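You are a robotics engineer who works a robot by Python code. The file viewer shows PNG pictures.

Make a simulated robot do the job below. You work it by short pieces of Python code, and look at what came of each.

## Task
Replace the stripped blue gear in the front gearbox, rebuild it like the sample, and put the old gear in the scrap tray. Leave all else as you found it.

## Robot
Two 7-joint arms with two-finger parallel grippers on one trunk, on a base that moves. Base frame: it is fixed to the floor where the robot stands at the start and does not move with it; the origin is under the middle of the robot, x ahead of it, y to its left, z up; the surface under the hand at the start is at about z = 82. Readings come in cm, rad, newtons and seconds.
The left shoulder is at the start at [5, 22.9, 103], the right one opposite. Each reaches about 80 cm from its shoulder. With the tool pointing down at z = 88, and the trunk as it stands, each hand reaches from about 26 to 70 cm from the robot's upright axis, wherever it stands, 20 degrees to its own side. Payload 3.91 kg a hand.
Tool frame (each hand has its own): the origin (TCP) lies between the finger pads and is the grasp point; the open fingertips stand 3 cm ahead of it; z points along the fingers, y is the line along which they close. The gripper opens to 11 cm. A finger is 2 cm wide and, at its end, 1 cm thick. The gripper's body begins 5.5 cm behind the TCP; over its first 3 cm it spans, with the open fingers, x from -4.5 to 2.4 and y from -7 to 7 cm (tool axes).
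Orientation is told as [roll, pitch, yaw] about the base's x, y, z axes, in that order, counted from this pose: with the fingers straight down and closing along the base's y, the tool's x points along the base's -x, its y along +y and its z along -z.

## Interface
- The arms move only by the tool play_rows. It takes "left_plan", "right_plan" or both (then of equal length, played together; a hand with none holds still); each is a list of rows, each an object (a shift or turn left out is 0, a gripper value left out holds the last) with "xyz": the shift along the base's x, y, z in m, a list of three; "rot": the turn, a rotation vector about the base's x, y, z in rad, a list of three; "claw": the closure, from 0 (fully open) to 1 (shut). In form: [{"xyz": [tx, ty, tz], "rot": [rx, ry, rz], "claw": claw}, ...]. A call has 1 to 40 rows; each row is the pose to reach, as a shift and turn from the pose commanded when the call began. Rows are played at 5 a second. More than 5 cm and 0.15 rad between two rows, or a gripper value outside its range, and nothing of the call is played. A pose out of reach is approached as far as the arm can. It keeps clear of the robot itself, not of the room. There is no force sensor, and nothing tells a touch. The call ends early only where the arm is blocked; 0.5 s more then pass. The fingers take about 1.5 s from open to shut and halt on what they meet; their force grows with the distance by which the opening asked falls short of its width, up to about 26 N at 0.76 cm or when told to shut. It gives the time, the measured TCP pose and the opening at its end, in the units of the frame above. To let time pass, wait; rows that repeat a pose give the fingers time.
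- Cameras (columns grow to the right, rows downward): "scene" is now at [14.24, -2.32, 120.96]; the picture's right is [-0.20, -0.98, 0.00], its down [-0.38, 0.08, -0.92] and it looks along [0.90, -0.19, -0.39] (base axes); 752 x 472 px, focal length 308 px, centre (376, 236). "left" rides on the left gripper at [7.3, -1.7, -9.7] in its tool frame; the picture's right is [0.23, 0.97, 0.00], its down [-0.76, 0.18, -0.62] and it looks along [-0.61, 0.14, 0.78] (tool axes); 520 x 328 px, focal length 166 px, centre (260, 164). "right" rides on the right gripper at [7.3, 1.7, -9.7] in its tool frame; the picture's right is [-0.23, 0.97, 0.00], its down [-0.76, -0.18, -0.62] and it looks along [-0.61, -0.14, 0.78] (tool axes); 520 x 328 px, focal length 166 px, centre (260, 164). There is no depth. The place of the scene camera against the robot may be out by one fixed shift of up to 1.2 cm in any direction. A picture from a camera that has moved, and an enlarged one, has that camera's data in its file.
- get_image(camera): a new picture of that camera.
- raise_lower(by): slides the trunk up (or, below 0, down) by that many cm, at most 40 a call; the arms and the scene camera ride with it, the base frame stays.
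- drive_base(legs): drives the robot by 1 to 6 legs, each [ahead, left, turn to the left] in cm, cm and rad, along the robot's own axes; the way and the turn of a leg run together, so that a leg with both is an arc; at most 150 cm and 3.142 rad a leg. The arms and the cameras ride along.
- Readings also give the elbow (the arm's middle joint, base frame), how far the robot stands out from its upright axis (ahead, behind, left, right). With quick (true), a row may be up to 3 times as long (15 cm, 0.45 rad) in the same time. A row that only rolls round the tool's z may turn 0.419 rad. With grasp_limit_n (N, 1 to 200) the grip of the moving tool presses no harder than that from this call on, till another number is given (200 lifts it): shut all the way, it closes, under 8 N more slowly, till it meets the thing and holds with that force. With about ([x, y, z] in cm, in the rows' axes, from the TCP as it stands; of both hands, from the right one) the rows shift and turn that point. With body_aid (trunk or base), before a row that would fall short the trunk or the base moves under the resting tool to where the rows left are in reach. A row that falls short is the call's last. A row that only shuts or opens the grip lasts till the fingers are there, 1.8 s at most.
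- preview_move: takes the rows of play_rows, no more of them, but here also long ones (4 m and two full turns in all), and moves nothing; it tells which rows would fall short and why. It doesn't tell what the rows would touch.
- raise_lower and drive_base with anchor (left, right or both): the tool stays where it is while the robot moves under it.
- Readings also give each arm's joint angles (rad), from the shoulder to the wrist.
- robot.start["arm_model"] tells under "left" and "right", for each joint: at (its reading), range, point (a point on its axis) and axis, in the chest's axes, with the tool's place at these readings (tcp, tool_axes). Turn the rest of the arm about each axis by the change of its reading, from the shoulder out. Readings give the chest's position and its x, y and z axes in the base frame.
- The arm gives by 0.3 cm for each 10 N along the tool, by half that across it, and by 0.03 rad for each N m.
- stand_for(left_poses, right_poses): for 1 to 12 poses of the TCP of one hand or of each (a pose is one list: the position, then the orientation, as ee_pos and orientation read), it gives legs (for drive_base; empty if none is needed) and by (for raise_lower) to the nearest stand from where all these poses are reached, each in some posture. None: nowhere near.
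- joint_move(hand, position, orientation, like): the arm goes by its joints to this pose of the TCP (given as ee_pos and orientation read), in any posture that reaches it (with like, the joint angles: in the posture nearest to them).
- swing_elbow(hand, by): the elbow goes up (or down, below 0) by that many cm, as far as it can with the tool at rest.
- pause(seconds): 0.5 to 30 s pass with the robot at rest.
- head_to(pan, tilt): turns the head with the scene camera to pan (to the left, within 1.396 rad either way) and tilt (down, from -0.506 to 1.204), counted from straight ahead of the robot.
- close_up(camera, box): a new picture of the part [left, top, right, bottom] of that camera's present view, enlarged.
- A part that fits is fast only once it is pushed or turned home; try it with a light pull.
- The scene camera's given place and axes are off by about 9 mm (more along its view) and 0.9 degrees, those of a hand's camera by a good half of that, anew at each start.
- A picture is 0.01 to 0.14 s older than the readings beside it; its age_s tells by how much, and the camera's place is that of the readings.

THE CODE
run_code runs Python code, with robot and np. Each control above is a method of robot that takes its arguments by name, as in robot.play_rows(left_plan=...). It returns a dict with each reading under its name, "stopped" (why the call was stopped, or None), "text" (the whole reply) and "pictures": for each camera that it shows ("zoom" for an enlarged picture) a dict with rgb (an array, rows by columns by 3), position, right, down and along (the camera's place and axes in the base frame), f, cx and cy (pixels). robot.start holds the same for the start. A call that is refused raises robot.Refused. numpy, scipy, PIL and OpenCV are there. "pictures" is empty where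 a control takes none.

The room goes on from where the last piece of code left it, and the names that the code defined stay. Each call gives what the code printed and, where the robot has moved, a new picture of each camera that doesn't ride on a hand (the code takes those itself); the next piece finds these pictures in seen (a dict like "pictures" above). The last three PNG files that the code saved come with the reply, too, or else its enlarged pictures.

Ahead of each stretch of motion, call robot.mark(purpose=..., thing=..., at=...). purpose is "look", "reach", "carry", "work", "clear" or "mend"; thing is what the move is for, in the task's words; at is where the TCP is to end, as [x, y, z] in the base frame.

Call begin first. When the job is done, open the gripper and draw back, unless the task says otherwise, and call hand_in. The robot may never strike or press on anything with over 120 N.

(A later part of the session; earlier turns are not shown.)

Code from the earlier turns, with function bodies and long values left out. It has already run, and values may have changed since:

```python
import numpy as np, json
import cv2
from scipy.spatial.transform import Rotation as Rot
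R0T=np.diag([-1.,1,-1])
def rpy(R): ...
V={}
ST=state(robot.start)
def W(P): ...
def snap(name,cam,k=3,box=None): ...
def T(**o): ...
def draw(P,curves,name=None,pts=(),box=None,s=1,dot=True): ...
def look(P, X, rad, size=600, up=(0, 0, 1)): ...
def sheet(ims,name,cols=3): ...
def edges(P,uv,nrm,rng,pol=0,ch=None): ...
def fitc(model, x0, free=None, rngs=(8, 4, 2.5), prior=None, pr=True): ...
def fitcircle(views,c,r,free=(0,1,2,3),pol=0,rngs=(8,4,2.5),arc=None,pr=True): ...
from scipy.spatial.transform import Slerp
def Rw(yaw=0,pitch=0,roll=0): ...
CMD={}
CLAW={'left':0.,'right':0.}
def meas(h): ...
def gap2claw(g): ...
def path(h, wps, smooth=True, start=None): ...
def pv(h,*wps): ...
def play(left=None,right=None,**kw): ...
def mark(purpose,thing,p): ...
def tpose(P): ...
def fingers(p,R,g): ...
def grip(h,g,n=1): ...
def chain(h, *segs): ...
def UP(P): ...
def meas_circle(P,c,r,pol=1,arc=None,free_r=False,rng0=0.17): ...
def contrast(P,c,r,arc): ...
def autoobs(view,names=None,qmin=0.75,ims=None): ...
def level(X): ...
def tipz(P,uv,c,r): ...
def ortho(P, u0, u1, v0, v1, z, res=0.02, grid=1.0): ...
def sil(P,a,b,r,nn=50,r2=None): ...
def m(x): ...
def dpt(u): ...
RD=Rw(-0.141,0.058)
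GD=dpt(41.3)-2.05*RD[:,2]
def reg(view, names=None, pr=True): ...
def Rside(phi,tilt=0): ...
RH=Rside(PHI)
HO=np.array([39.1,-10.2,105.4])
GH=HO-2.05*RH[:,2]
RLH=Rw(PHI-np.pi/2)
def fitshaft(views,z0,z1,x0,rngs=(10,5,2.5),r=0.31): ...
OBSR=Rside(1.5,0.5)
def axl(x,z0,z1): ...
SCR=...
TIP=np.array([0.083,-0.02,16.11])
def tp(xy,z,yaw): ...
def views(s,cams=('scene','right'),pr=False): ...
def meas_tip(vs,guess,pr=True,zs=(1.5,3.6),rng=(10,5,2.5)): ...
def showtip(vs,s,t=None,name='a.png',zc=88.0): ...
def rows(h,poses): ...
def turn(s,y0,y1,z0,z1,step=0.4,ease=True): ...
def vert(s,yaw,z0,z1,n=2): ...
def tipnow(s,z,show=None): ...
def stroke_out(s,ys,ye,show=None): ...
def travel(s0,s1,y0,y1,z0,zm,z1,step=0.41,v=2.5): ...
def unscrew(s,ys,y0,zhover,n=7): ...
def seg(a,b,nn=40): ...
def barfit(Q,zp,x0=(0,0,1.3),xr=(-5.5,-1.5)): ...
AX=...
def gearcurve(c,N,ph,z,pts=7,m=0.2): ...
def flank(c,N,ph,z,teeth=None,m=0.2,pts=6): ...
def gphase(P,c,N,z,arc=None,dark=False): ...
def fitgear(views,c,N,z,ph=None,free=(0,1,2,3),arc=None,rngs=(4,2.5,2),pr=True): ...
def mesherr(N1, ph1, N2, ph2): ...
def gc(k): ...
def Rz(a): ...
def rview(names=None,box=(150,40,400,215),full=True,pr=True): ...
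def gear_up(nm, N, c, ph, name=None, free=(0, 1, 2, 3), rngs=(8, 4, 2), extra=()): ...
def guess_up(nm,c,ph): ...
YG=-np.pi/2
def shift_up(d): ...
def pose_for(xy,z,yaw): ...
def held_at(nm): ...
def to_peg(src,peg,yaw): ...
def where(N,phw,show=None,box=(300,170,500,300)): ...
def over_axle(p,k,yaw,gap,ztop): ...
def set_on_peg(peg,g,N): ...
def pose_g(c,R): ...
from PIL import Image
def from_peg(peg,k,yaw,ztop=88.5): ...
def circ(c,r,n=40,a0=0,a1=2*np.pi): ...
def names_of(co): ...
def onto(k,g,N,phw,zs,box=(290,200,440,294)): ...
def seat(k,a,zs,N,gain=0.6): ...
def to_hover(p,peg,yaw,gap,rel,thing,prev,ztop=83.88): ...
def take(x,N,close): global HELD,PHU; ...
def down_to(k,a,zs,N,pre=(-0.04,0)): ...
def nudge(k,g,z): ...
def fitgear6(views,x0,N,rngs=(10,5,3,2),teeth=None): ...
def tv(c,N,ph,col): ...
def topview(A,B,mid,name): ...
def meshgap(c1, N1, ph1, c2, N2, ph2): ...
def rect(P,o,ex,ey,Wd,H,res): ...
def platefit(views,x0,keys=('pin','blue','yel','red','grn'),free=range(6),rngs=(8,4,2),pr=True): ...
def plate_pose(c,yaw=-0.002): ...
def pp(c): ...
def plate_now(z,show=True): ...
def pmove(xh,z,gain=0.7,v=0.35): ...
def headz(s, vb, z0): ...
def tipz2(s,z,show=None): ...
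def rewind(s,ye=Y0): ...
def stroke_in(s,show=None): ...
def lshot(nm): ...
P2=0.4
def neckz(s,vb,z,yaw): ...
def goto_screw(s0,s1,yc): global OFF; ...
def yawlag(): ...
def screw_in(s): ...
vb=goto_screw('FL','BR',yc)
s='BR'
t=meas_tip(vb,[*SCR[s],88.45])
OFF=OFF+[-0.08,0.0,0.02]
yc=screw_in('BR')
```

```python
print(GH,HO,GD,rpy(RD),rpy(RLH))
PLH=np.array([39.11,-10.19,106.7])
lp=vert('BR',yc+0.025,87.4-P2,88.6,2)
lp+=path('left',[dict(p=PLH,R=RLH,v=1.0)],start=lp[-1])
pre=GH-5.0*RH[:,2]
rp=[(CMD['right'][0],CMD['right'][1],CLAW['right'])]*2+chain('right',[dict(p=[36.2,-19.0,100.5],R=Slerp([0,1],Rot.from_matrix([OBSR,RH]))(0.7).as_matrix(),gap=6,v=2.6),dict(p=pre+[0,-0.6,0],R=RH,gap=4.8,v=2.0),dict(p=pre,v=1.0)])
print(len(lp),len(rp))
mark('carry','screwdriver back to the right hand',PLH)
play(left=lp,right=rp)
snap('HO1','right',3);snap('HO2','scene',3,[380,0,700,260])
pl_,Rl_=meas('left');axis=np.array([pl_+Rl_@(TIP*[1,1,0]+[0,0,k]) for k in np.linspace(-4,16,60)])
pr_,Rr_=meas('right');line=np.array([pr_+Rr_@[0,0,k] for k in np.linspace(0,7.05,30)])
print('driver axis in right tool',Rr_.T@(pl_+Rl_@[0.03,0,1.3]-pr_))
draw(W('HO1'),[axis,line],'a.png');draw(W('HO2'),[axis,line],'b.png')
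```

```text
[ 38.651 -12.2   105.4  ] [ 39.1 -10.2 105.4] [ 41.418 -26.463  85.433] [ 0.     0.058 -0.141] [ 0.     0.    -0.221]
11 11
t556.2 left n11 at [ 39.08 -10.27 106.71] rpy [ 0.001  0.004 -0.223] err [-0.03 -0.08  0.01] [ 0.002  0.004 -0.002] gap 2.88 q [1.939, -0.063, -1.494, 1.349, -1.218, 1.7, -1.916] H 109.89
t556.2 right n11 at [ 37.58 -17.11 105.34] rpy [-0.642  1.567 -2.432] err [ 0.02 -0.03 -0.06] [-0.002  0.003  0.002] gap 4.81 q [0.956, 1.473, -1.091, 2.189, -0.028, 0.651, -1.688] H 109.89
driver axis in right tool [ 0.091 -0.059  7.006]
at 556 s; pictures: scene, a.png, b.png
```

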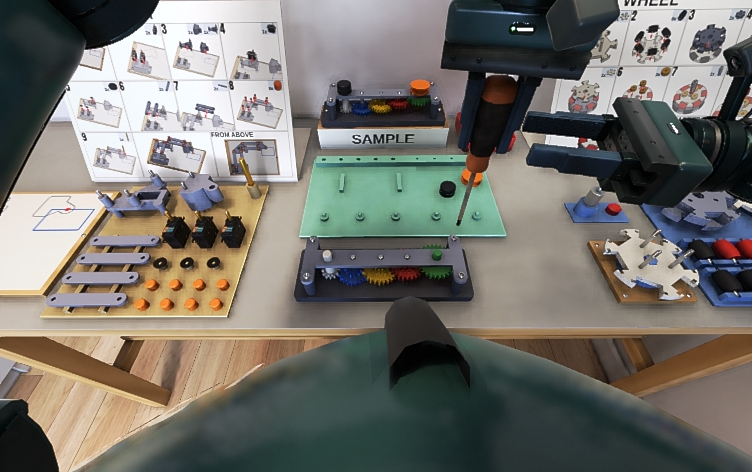

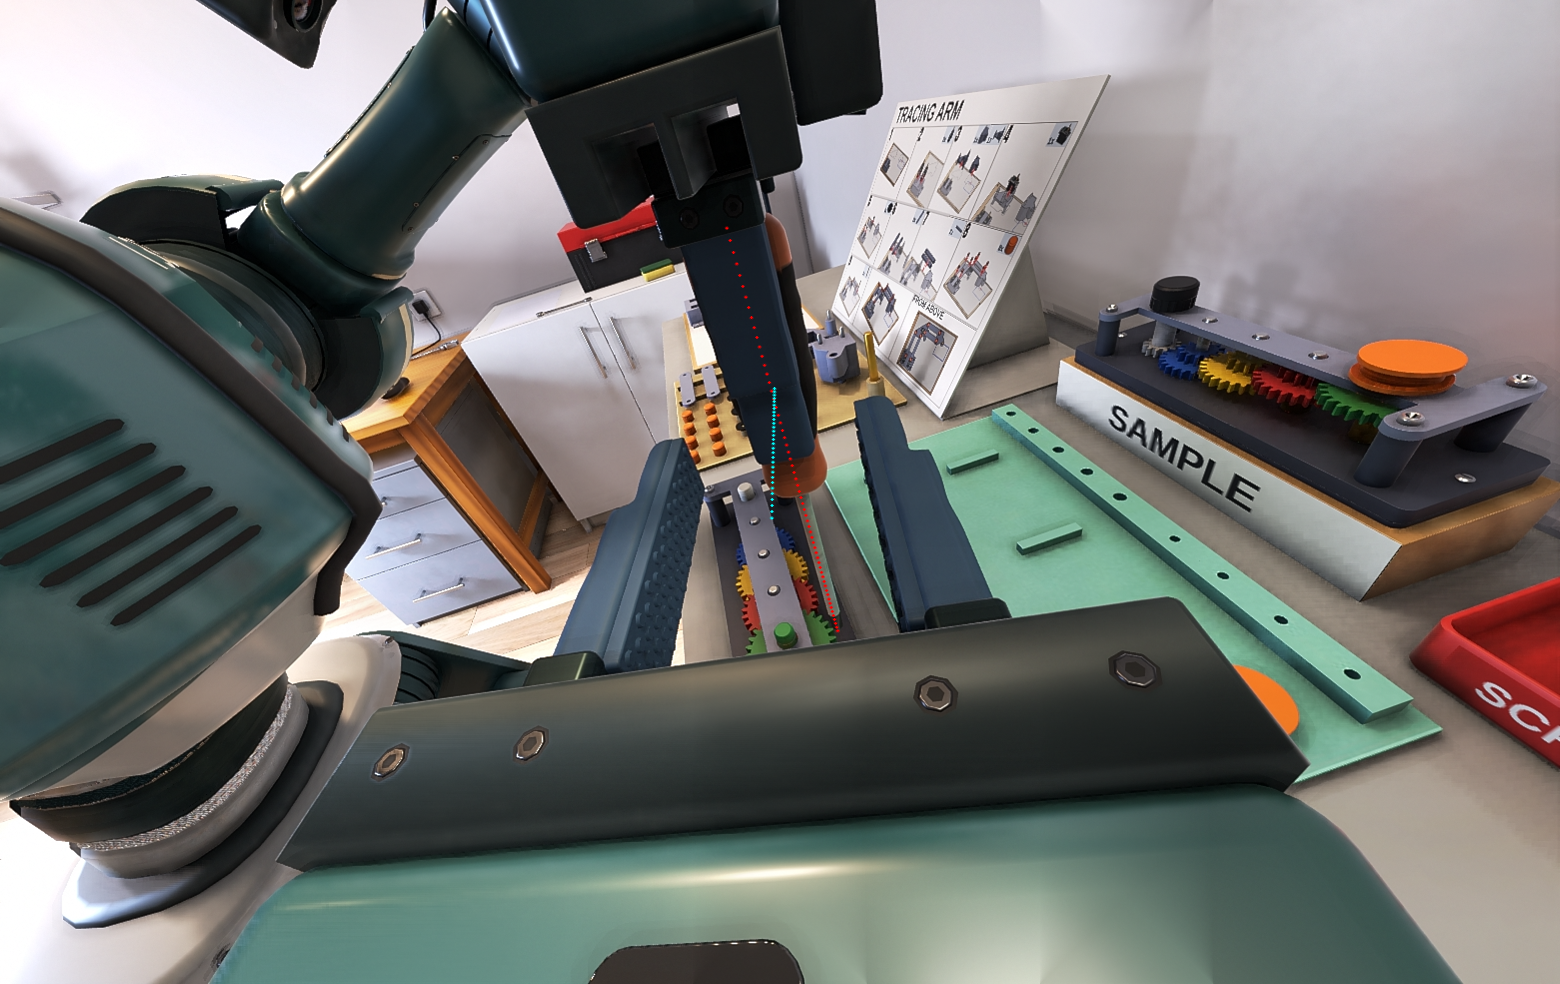

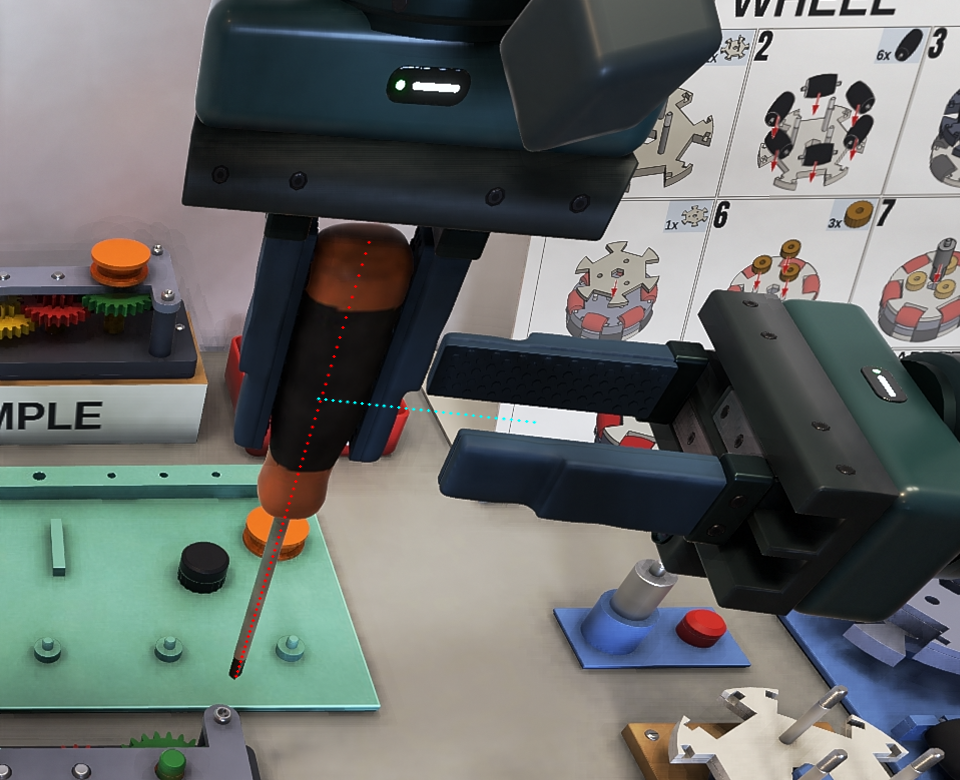

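```python
mark('reach','screwdriver handle',GH)
play(right=chain('right',[dict(p=GH,v=1.6)],2.0))
print(ST['right_finger_gap'])
assert 2.5<ST['right_finger_gap']<3.2
mark('clear','screwdriver',[37,0,116.5])
play(left=chain('left',4.8))
snap('HO3','right',3);snap('HO4','scene',3,[380,0,700,260])
Image.fromarray(V['HO3']['rgb']).save('a.png');Image.fromarray(V['HO4']['rgb']).save('b.png')
print([(k,V[k]['key']) for k in V if 38<V[k]['key'][1]<53])
```

```text
t558.4 right n7 at [ 38.55 -12.2  105.37] rpy [-0.176  1.568 -1.965] err [-0.1   0.   -0.03] [-0.003  0.001  0.003] gap 3.23 q [1.042, 1.321, -1.161, 2.213, -0.154, 0.487, -1.581] H 110.02
3.23
Traceback (most recent call last):
  File "code134", line 4, in <module>
    assert 2.5<ST['right_finger_gap']<3.2
           ^^^^^^^^^^^^^^^^^^^^^^^^^^^^^^
AssertionError
at 558 s; pictures: scene
```

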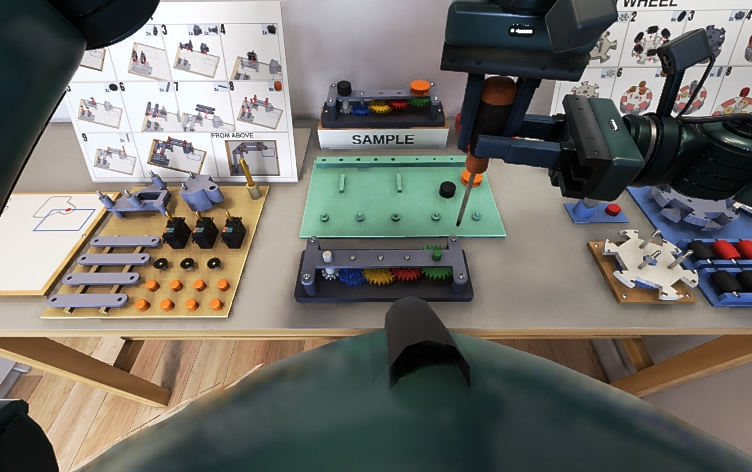

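```python
print([(k,V[k]['key'],V[k]['st'].get('right_finger_gap'),V[k]['st'].get('left_finger_gap')) for k in V if 38<V[k]['key'][1]<53])
snap('HO3','right',4,[170,60,360,220]);snap('HO4','scene',5,[440,40,600,200])
sheet([cv2.resize(V['HO3']['rgb'],(950,800)),cv2.resize(V['HO4']['rgb'],(950,800)) if 0 else np.pad(V['HO4']['rgb'],((0,0),(0,150),(0,0)))],'a.png',2)
print(ST['right_finger_gap'])
```

```text
[('S16', ('scene', 39.5), 4.96, 0.0), ('L16', ('left', 39.5), 4.96, 0.0), ('R17', ('right', 42.9), 3.27, 4.8), ('R18', ('right', 47.6), 3.27, 4.8), ('L18', ('left', 47.6), 3.27, 4.8), ('S18', ('scene', 47.6), 3.27, 4.8), ('L18z', ('left', 47.6), 3.27, 4.8), ('S18g', ('scene', 47.6), 3.27, 4.8), ('L19', ('left', 50.6), 3.27, 4.8), ('R19', ('right', 50.6), 3.27, 4.8), ('S19', ('scene', 50.6), 3.27, 4.8)]
3.23
at 558 s; pictures: a.png
```

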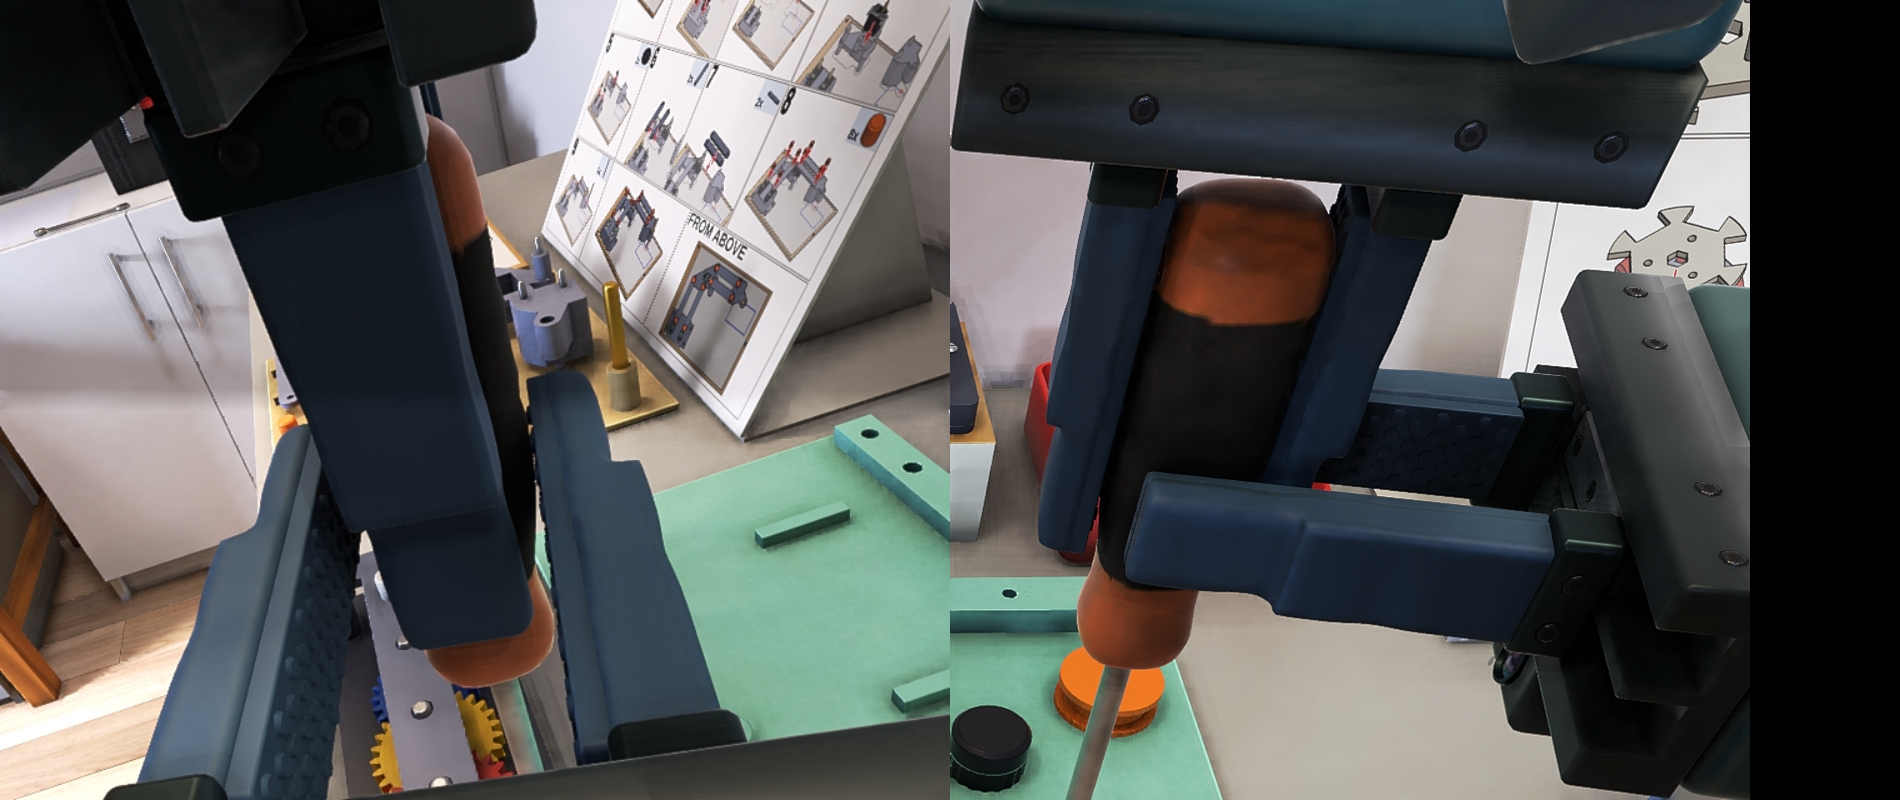

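```python
LREST=np.array([34,23,108.0])
mark('clear','screwdriver',LREST)
play(left=chain('left',4.8,[dict(p=PLH+[0,0,8.4],v=2.6),dict(p=PLH+[-0.6,4,9.2],v=3),dict(p=[36,12,113.5],R=Rw(-0.1),v=4),dict(p=LREST,R=Rw(0),gap=6,v=3.5)]))
snap('HO5','right',3)
a=V['R18'];b=V['HO5'];print(a['rgb'].shape,a['f'],a['cx'],a['cy'],b['f'],b['cx'],b['cy'])
M=np.array([[a['f']/b['f'],0,a['cx']-b['cx']*a['f']/b['f']],[0,a['f']/b['f'],a['cy']-b['cy']*a['f']/b['f']]])
bb=cv2.warpAffine(b['rgb'],M,a['rgb'].shape[1::-1]);im=((a['rgb'].astype(int)+bb)//2).astype(np.uint8);Image.fromarray(im).save('a.png')
```

```text
t562.4 left n16 at [ 34.07  23.25 107.89] rpy [ 0.    -0.003 -0.003] err [ 0.07  0.25 -0.11] [-0.    -0.003 -0.003] gap 5.98 q [2.087, 1.037, -1.553, 2.11, -1.1, 1.82, -2.005] H 109.92
(984, 1560, 3) 498.0 779.5 491.5 498.0 779.5 491.5
at 562 s; pictures: scene, a.png
```

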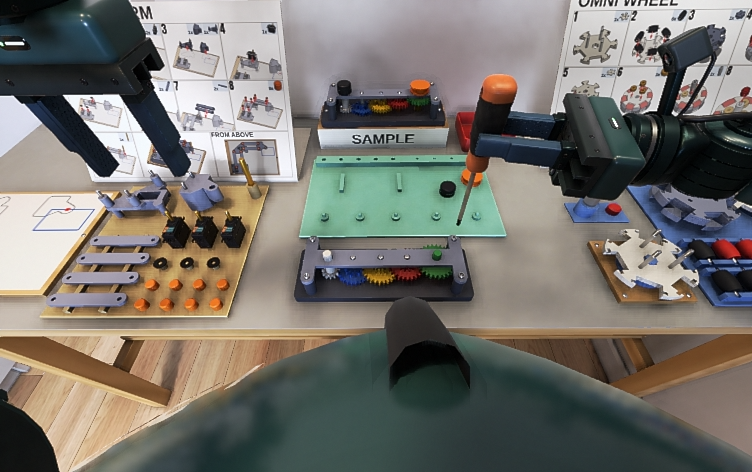

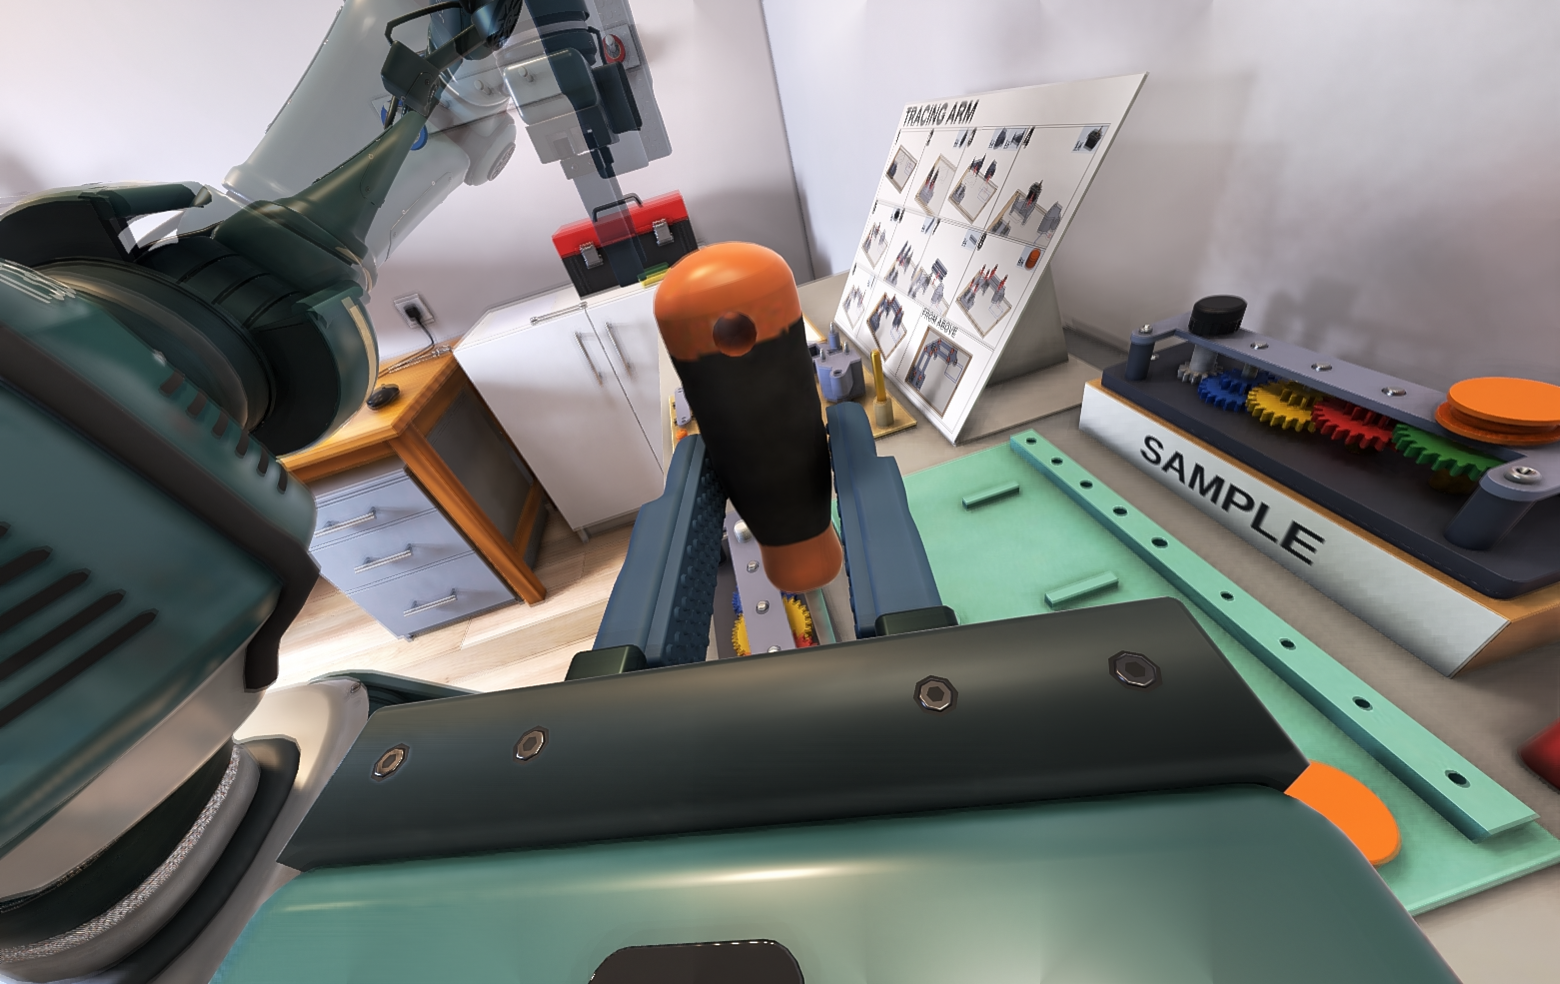

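```python
GD0=np.array([41.37,-26.41,85.43])
R15=Slerp([0,1],Rot.from_matrix([RD,RH]))(0.15).as_matrix()
pl=chain('right',[dict(p=GD0+[0,1,13],R=R15,v=3.0),dict(p=GD0+[0,0,4],R=RD,v=2.6),dict(p=GD0+[0,0,1.0],v=1.4),dict(p=GD0+[0,0,0.05],v=0.5)])
tipR=RH.T@(np.array([39.1,-10.2,90.64])-GH)
print(len(pl),np.array([p+R@tipR for p,R,c in pl]).round(1)[::2].tolist())
mark('carry','screwdriver back to its place',GD0)
play(right=pl)
snap('D1','right',3);a=V['R17'];b=V['D1'];print(a['rgb'].shape,a['f'],a['cx'],a['cy'])
M=np.array([[a['f']/b['f'],0,a['cx']-b['cx']*a['f']/b['f']],[0,a['f']/b['f'],a['cy']-b['cy']*a['f']/b['f']]])
bb=cv2.warpAffine(b['rgb'],M,a['rgb'].shape[1::-1]);im=((a['rgb'].astype(int)+bb)//2).astype(np.uint8);Image.fromarray(im).save('a.png')
```

```text
23 [[39.3, -10.8, 90.5], [41.2, -14.5, 89.6], [43.5, -18.5, 89.2], [46.1, -22.0, 89.3], [48.7, -24.9, 89.9], [51.1, -27.1, 90.9], [53.3, -28.6, 92.1], [54.9, -29.2, 91.6], [55.6, -28.8, 88.2], [55.8, -28.5, 85.0], [55.8, -28.5, 83.1], [55.8, -28.5, 82.6]]
t567.2 right n23 at [ 41.29 -26.49  85.55] rpy [ 0.003  0.062 -0.14 ] err [-0.08 -0.08  0.07] [0.004 0.004 0.001] gap 3.23 q [1.372, 1.042, -1.508, 1.93, -1.649, 1.534, -2.115] H 110.16
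(984, 1560, 3) 498.0 779.5 491.5
at 567 s; pictures: scene, a.png
```

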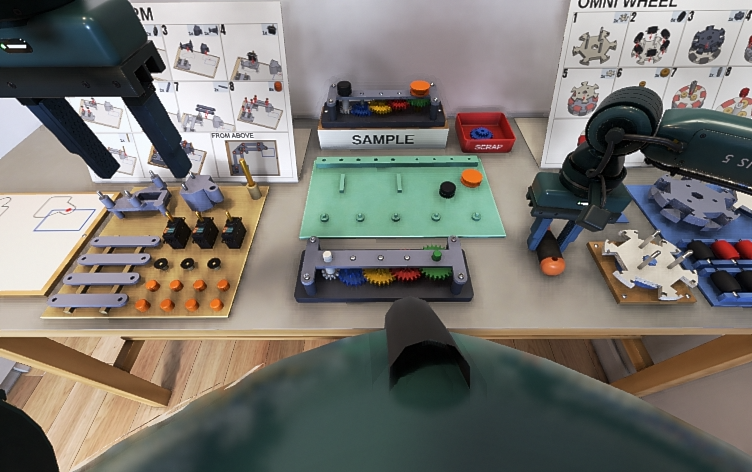

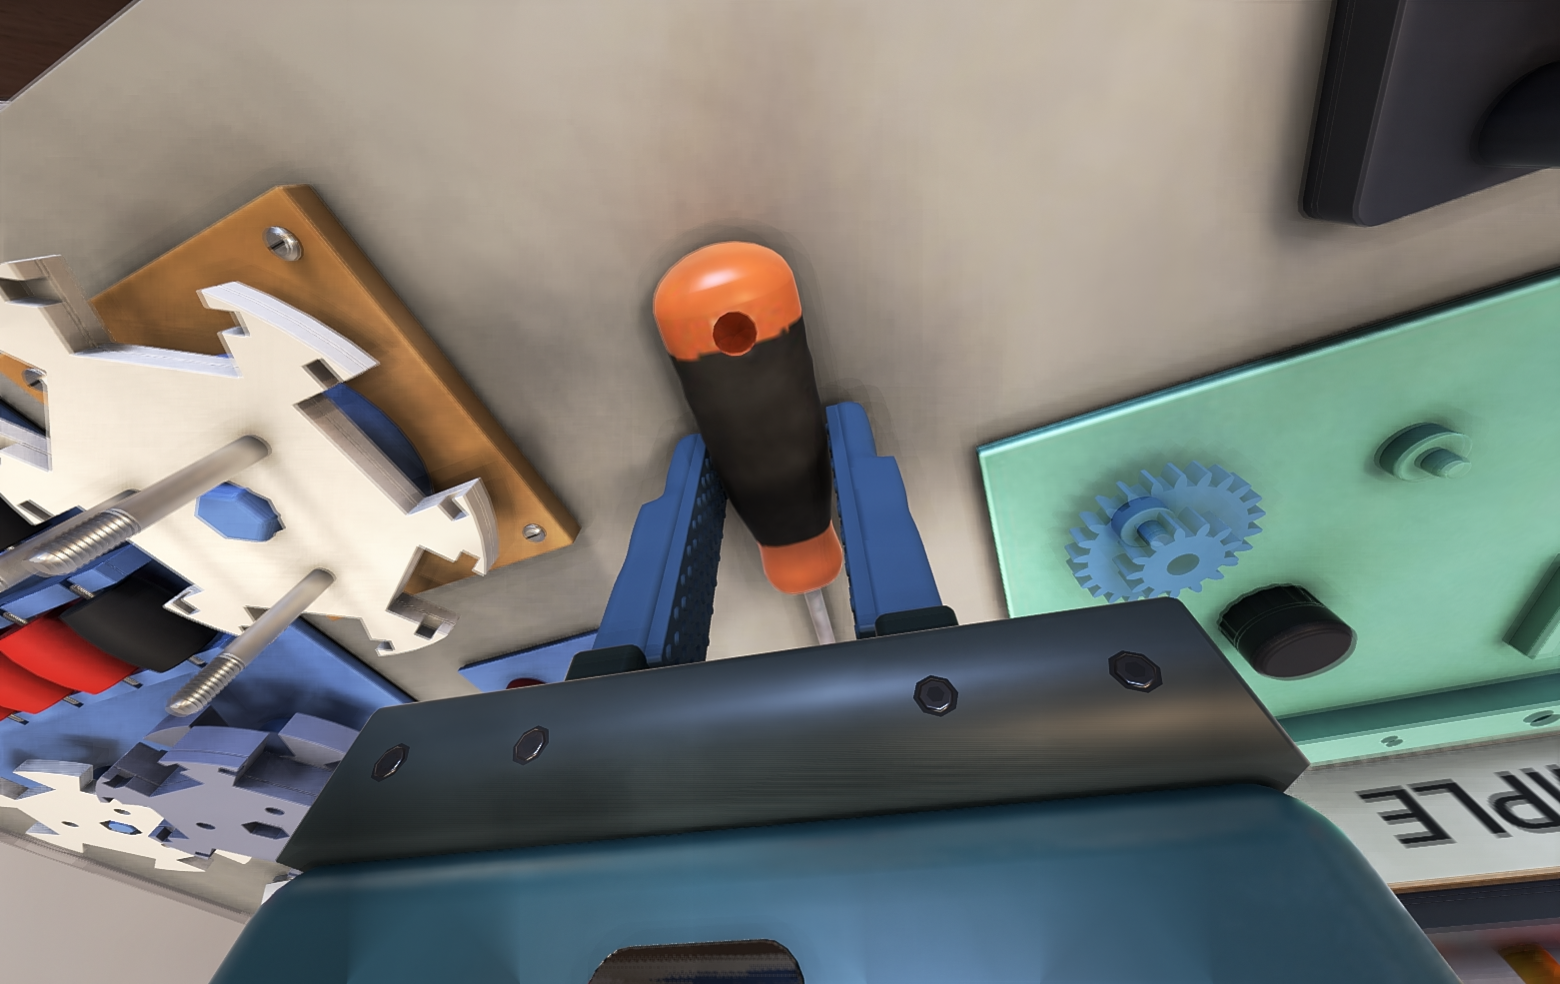

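```python
PUL=np.array([57.55,-17.3]);KNB=np.array([54.15,-12.15])
snap('PK1','scene',6,[425,150,500,210]);autoobs('PK1');reg('PK1')
xp_=fitcircle(['PK1'],[*PUL,83.93],2.0,free=(0,1,3));xk_=fitcircle(['PK1'],[*KNB,84.38],1.35,free=(0,1,3))
PUL=xp_[:2].copy()
p=CMD['right'][0].copy()
mark('clear','screwdriver',p+[0,0,5])
play(right=chain('right',5.0))
mark('reach','orange pulley',[*PUL,85.62])
play(right=chain('right',[dict(p=p+[0,0,3.5],v=1.8),dict(p=p+[1.5,1,6],R=Rw(-0.3,0.04),v=2.5),dict(p=[*(PUL+[-2,-1.2]),90.8],R=Rw(YG+0.1),gap=5.2,v=3),dict(p=[*PUL,89.4],R=Rw(YG),v=1.8),dict(p=[*PUL,87.8],v=1.1)]))
nm=rview()
xa=fitcircle([nm,'PK1'],[*PUL,83.93],2.0)
xu=fitcircle([UP(nm)],guess_up(nm,xa[:3],0)[0],xa[3],free=(0,1,2));print(guess_up(nm,xa[:3],0)[0])
draw(W(nm),[circ(xa[:3],xa[3],80)],'a.png')
print([(k,V[k]['key'],V[k]['rgb'].shape) for k in V if V[k]['key'][1]<30])
```

```text
reg PK1 3 [ 0.001 -0.003  0.001 -0.    -0.    -0.   ] 0.3
[ 57.653 -17.439  83.93    2.002] n 80 med 0.13
[ 54.05  -12.121  84.38    1.481] n 67 med 0.29
t568.0 right n1 at [ 41.36 -26.26  85.45] rpy [ 0.003  0.062 -0.14 ] err [-0.01  0.15 -0.03] [0.004 0.004 0.001] gap 5.04 q [1.37, 1.042, -1.508, 1.93, -1.653, 1.532, -2.115] H 110.15
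t571.7 right n17 at [ 57.79 -17.32  87.79] rpy [-0.001 -0.003 -1.572] err [ 0.14  0.12 -0.01] [-0.003  0.001 -0.001] gap 5.13 q [1.445, 0.468, -1.456, 1.168, -1.698, 1.581, -0.88] H 110.15
R184 ['h3', 'h4', 'h2', 'q4'] tool [ 57.744 -17.43   87.777] [-0.001 -0.002 -1.571] vs cmd [ 0.091  0.01  -0.023]
[ 57.618 -17.429  83.96    2.001] n 157 med 0.14
[-0.005 -0.121 -3.821  2.001] n 77 med 0.14
[-0.007 -0.121 -3.817]
[('R0', ('right', 0.0), (984, 1560, 3)), ('S0', ('scene', 0.0), (1416, 2256, 3)), ('R1', ('right', 1.4), (984, 1560, 3)), ('S1', ('scene', 1.4), (1040, 2320, 3)), ('R2', ('right', 6.5), (984, 1560, 3)), ('S2', ('scene', 6.5), (1360, 3008, 3)), ('S2z', ('scene', 6.5), (990, 1380, 3)), ('R2z', ('right', 6.5), (780, 1830, 3)), ('L2z', ('left', 6.5), (780, 1860, 3)), ('R2g', ('right', 6.5), (660, 1470, 3)), ('S2s', ('scene', 6.5), (630, 1320, 3)), ('zs0', ('scene', 0.0), (472, 752, 3)), ('R3', ('right', 8.5), (984, 1560, 3)), ('R3z', ('right', 8.5), (678, 732, 3)), ('R3f', ('right', 8.5), (630, 870, 3)), ('S3', ('scene', 8.5), (570, 600, 3)), ('R4', ('right', 10.5), (690, 780, 3)), ('S4', ('scene', 10.5), (480, 540, 3)), ('R5', ('right', 12.0), (690, 780, 3)), ('S5', ('scene', 12.0), (480, 540, 3)), ('R6', ('right', 13.7), (660, 780, 3)), ('S6', ('scene', 13.7), (570, 690, 3)), ('R7', ('right', 17.2), (984, 1560, 3)), ('S7', ('scene', 17.2), (240, 312, 3)), ('R7t', ('right', 17.2), (330, 510, 3)), ('R7r', ('right', 17.2), (480, 1680, 3)), ('L3z', ('left', 17.2), (990, 1200, 3)), ('R8', ('right', 21.3), (984, 1560, 3)), ('R8z', ('right', 21.3), (546, 606, 3)), ('R9', ('right', 23.2), (690, 780, 3)), ('R10', ('right', 25.3), (690, 780, 3)), ('S10', ('scene', 25.3), (426, 522, 3)), ('S10b', ('scene', 25.3), (426, 510, 3)), ('R10b', ('right', 25.3), (690, 780, 3)), ('L10',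 ('left', 25.3), (540, 720, 3)), ('S11', ('scene', 28.6), (426, 510, 3)), ('R11', ('right', 28.6), (984, 1560, 3)), ('L11', ('left', 28.6), (540, 720, 3)), ('S11d', ('scene', 28.6), (660, 390, 3))]
at 572 s; pictures: scene, a.png
```

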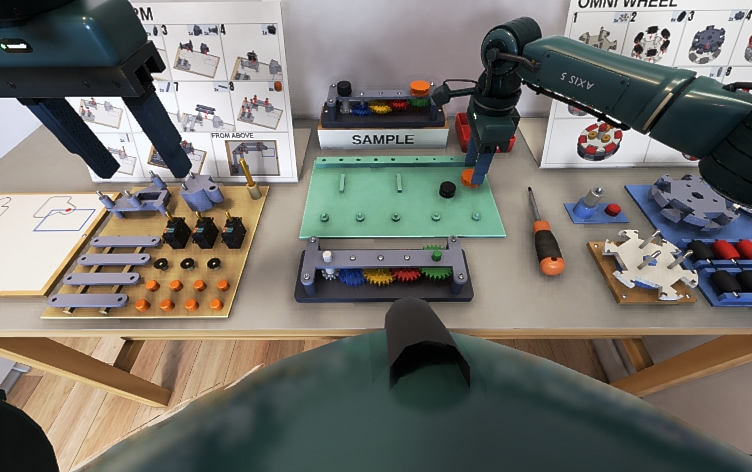

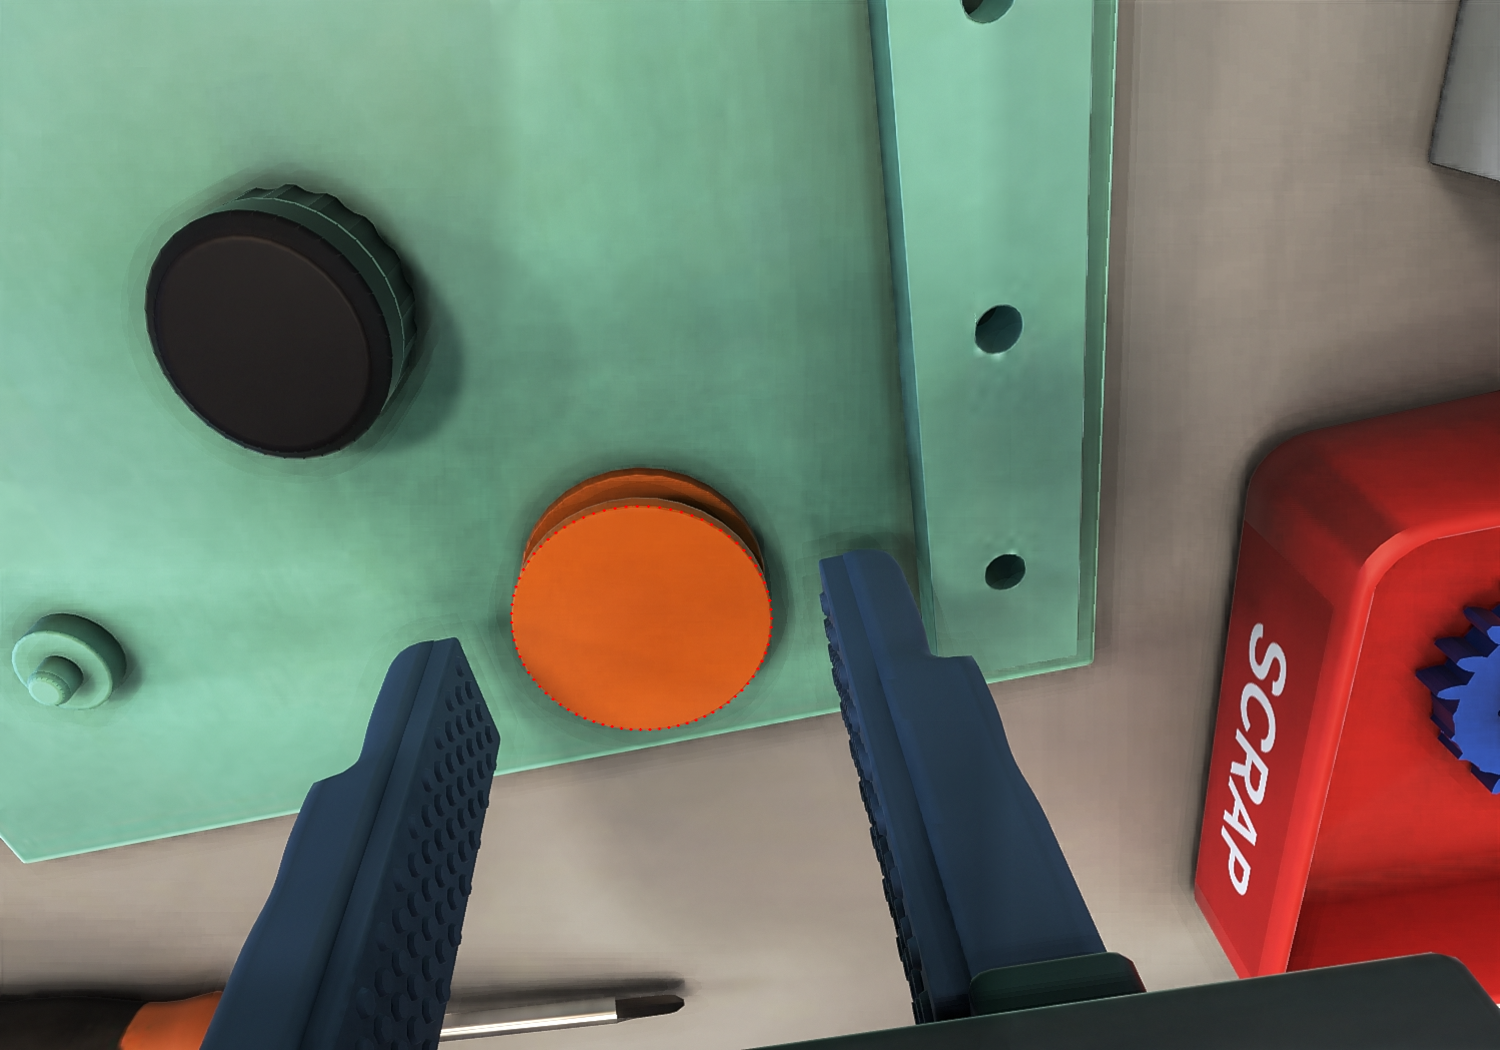

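```python
p=shift_up([-0.005,-0.09,85.66-87.777])
play(right=chain('right',[dict(p=p,v=0.9)],3.0))
nm=rview()
def held_circ(nm,h,r): return fitcircle([UP(nm)],h,r,free=(0,1,2),pr=False)[:3]
HP=held_circ(nm,[0,0,-1.68],2.0);print(HP)
for vs in (['S2z','R2'],['S3','R3z'],['S2z','R2g']):
    try: xo=fitcircle(vs,[*AX['grn'],88.8],2.0,free=(0,1,2))
    except Exception as e: print(vs,e)
ims=[draw(look(W(k),[*AX['grn'],88.3],3.2,600),[circ(xo[:3],2.0,60)]) for k in ('S2z','R2g','R3z')]
ims+=[draw(look(W(k),[*AX['pin'],88.3],3.2,600),[circ([*AX['pin'],89.25],1.2,60)]) for k in ('S2z','R2g','R8z')]
sheet(ims,'a.png',3)
```

```text
t573.6 right n6 at [ 57.64 -17.38  85.54] rpy [-0.001 -0.001 -1.57 ] err [ 0.08  0.06 -0.14] [-0.001  0.001  0.001] gap 3.93 q [1.412, 0.466, -1.468, 1.162, -1.714, 1.543, -0.881] H 110.15
R185 ['h3', 'h4', 'h2', 'q4'] tool [ 57.637 -17.404  85.638] [-0.001 -0.001 -1.569] vs cmd [ 0.074  0.031 -0.045]
[ 0.015  0.003 -1.685]
[35.937 -7.231 88.85   2.   ] n 160 med 0.04
[35.906 -7.224 88.896  2.   ] n 141 med 0.42
[35.94  -7.225 88.851  2.   ] n 159 med 0.24
at 574 s; pictures: scene, a.png
```

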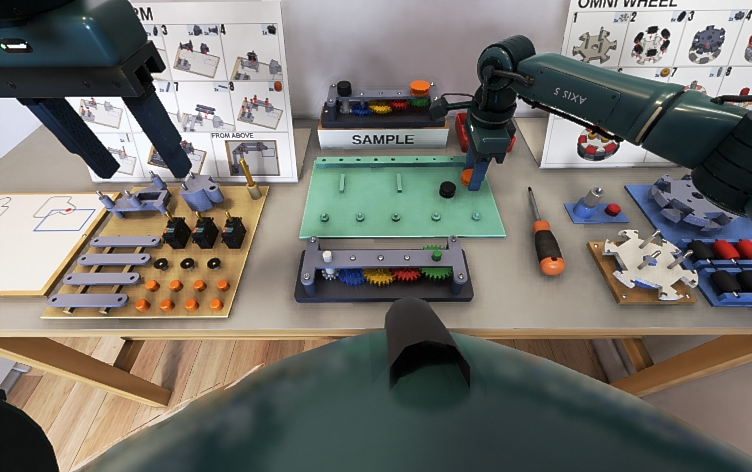

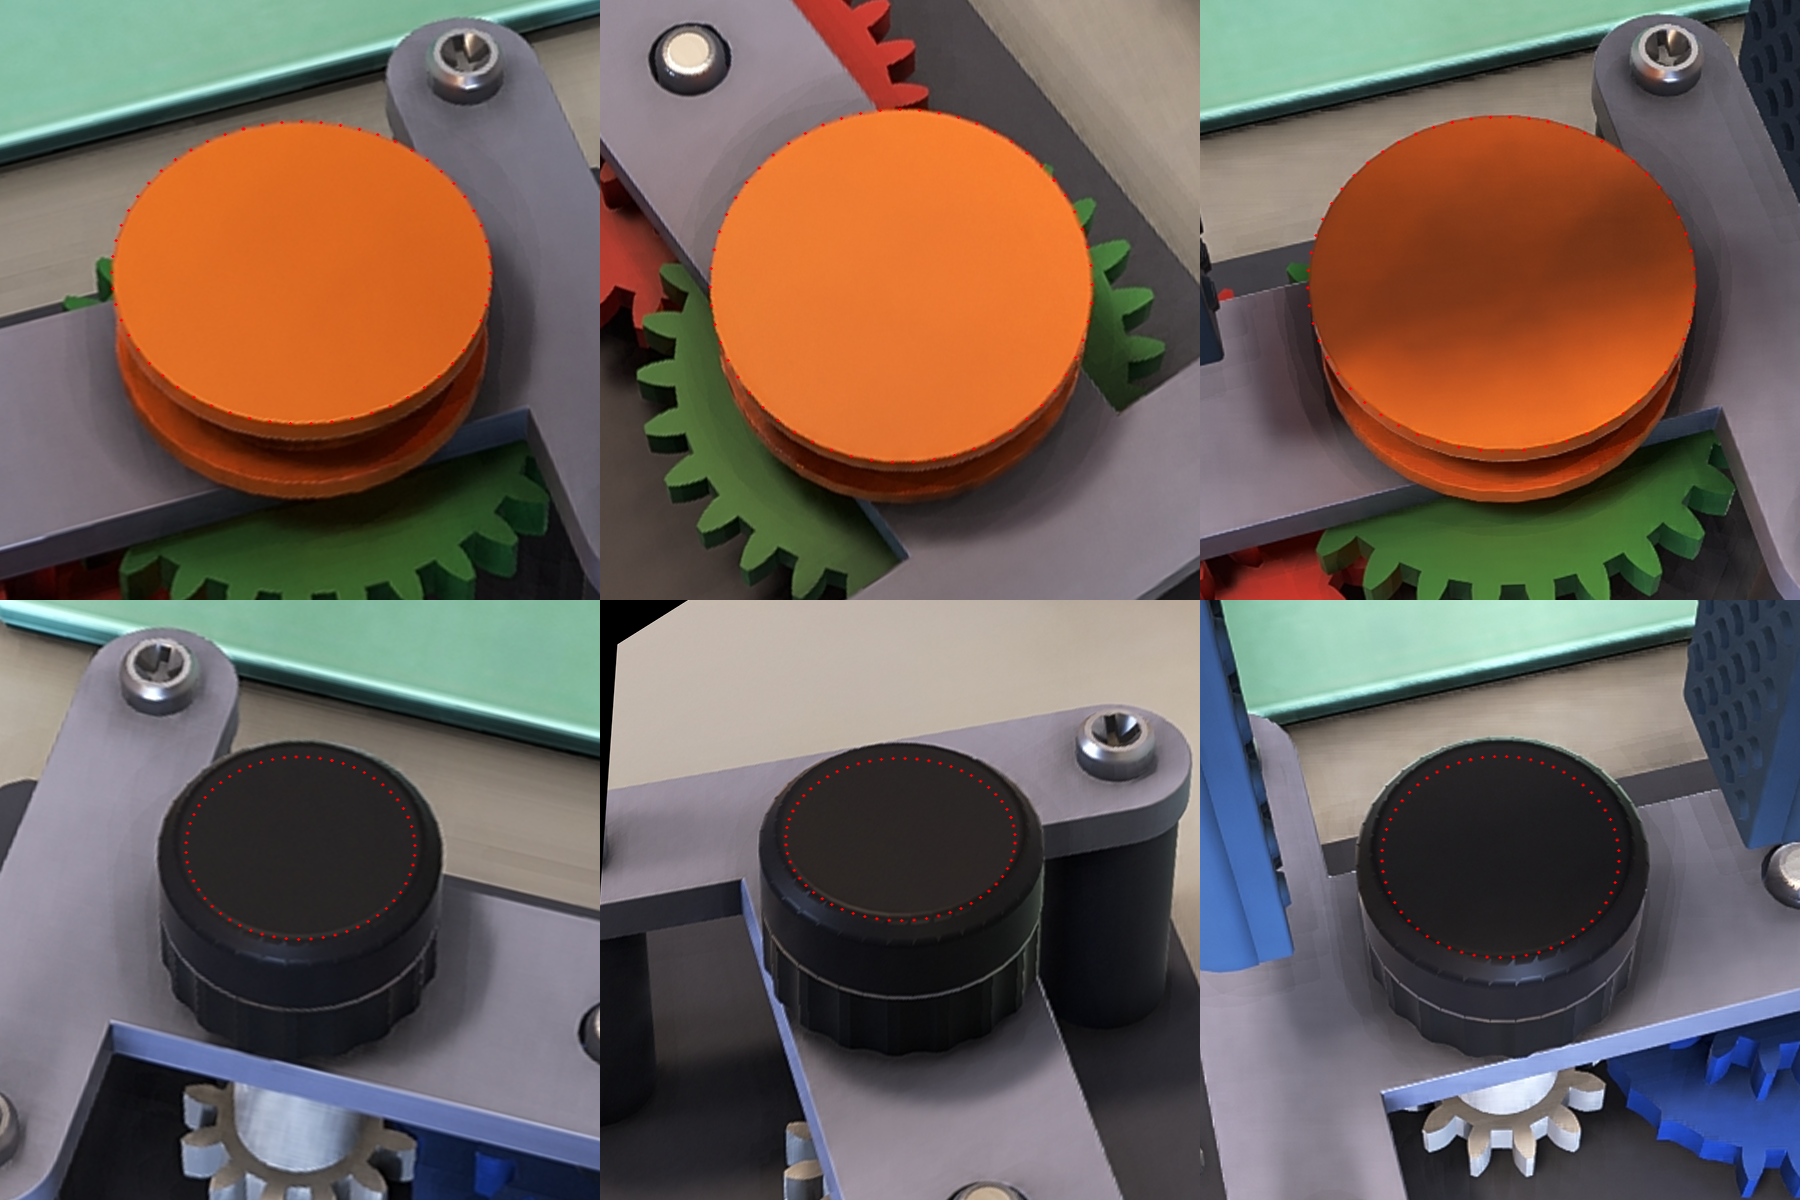

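```python
snap('HB1','scene',6,[295,205,475,305]);autoobs('HB1');reg('HB1')
HUB={}
for k,vs in (('grn',['HB1','R183']),('pin',['HB1','R150a'])):
    Ps=[W(v) for v in vs]
    x=fitc(lambda x:[(P,c,0) for P in Ps for c in sil(P,np.r_[x,87.6],np.r_[x,88.15],0.615,30)],AX[k],rngs=(6,3,2));HUB[k]=x;print(k,x-AX[k])
HELD=HP
mark('carry','orange pulley onto the green gear\'s hub',pose_for(HUB['grn'],88.85,YG)['p'])
p=CMD['right'][0].copy();s0=PUL;d=HUB['grn']-s0
play(right=chain('right',[dict(p=p+[0,0,2.5],v=1.6),dict(**pose_for(s0+d*0.15,90.0,YG),v=2.8),dict(**pose_for(s0+d*0.88,91.8,YG),v=3.2),dict(**pose_for(HUB['grn'],91.0,YG),v=1.6),dict(**pose_for(HUB['grn'],90.03,YG),v=0.8)]))
def cap_now(r,png=None,box=(380,190,490,300)):
    nm=rview();h=held_circ(nm,HELD,r);p_,R_=tpose(nm);a=p_+(R_@R0T)@h
    sn='S'+nm[1:];snap(sn,'scene',6,list(box));autoobs(sn);reg(sn,pr=False)
    print('in hand',h,'at',a)
    if png: sheet([draw(look(W(v),a-[0,0,1],4,800),[circ(a,r,70)]) for v in (nm,sn)],png,2)
    return a,h,nm,sn
a,h,nm,sn=cap_now(2.0,'a.png');print(a[:2]-HUB['grn'])
```

```text
reg HB1 7 [ 0.003 -0.007  0.002  0.    -0.     0.   ] 0.2
[35.919 -7.265] n 114 med 0.25
grn [-0.016 -0.049]
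[35.943  8.396] n 118 med 0.41
pin [-0.027  0.006]
t576.9 right n14 at [35.86 -7.18 91.6 ] rpy [-0.001 -0.001 -1.57 ] err [-0.05  0.07 -0.12] [-0.001  0.001  0.001] gap 3.93 q [1.463, 0.536, -1.438, 2.072, -1.616, 1.684, -0.045] H 110.21
R186 ['q4', 'or', 'h3', 'h4', 'q3', 'oy'] tool [35.833 -7.235 91.718] [-0.002 -0.    -1.569] vs cmd [-0.083  0.016  0.003]
in hand [ 0.005  0.006 -1.676] at [35.836 -7.24  90.042]
[-0.083  0.026]
at 577 s; pictures: scene, a.png
```

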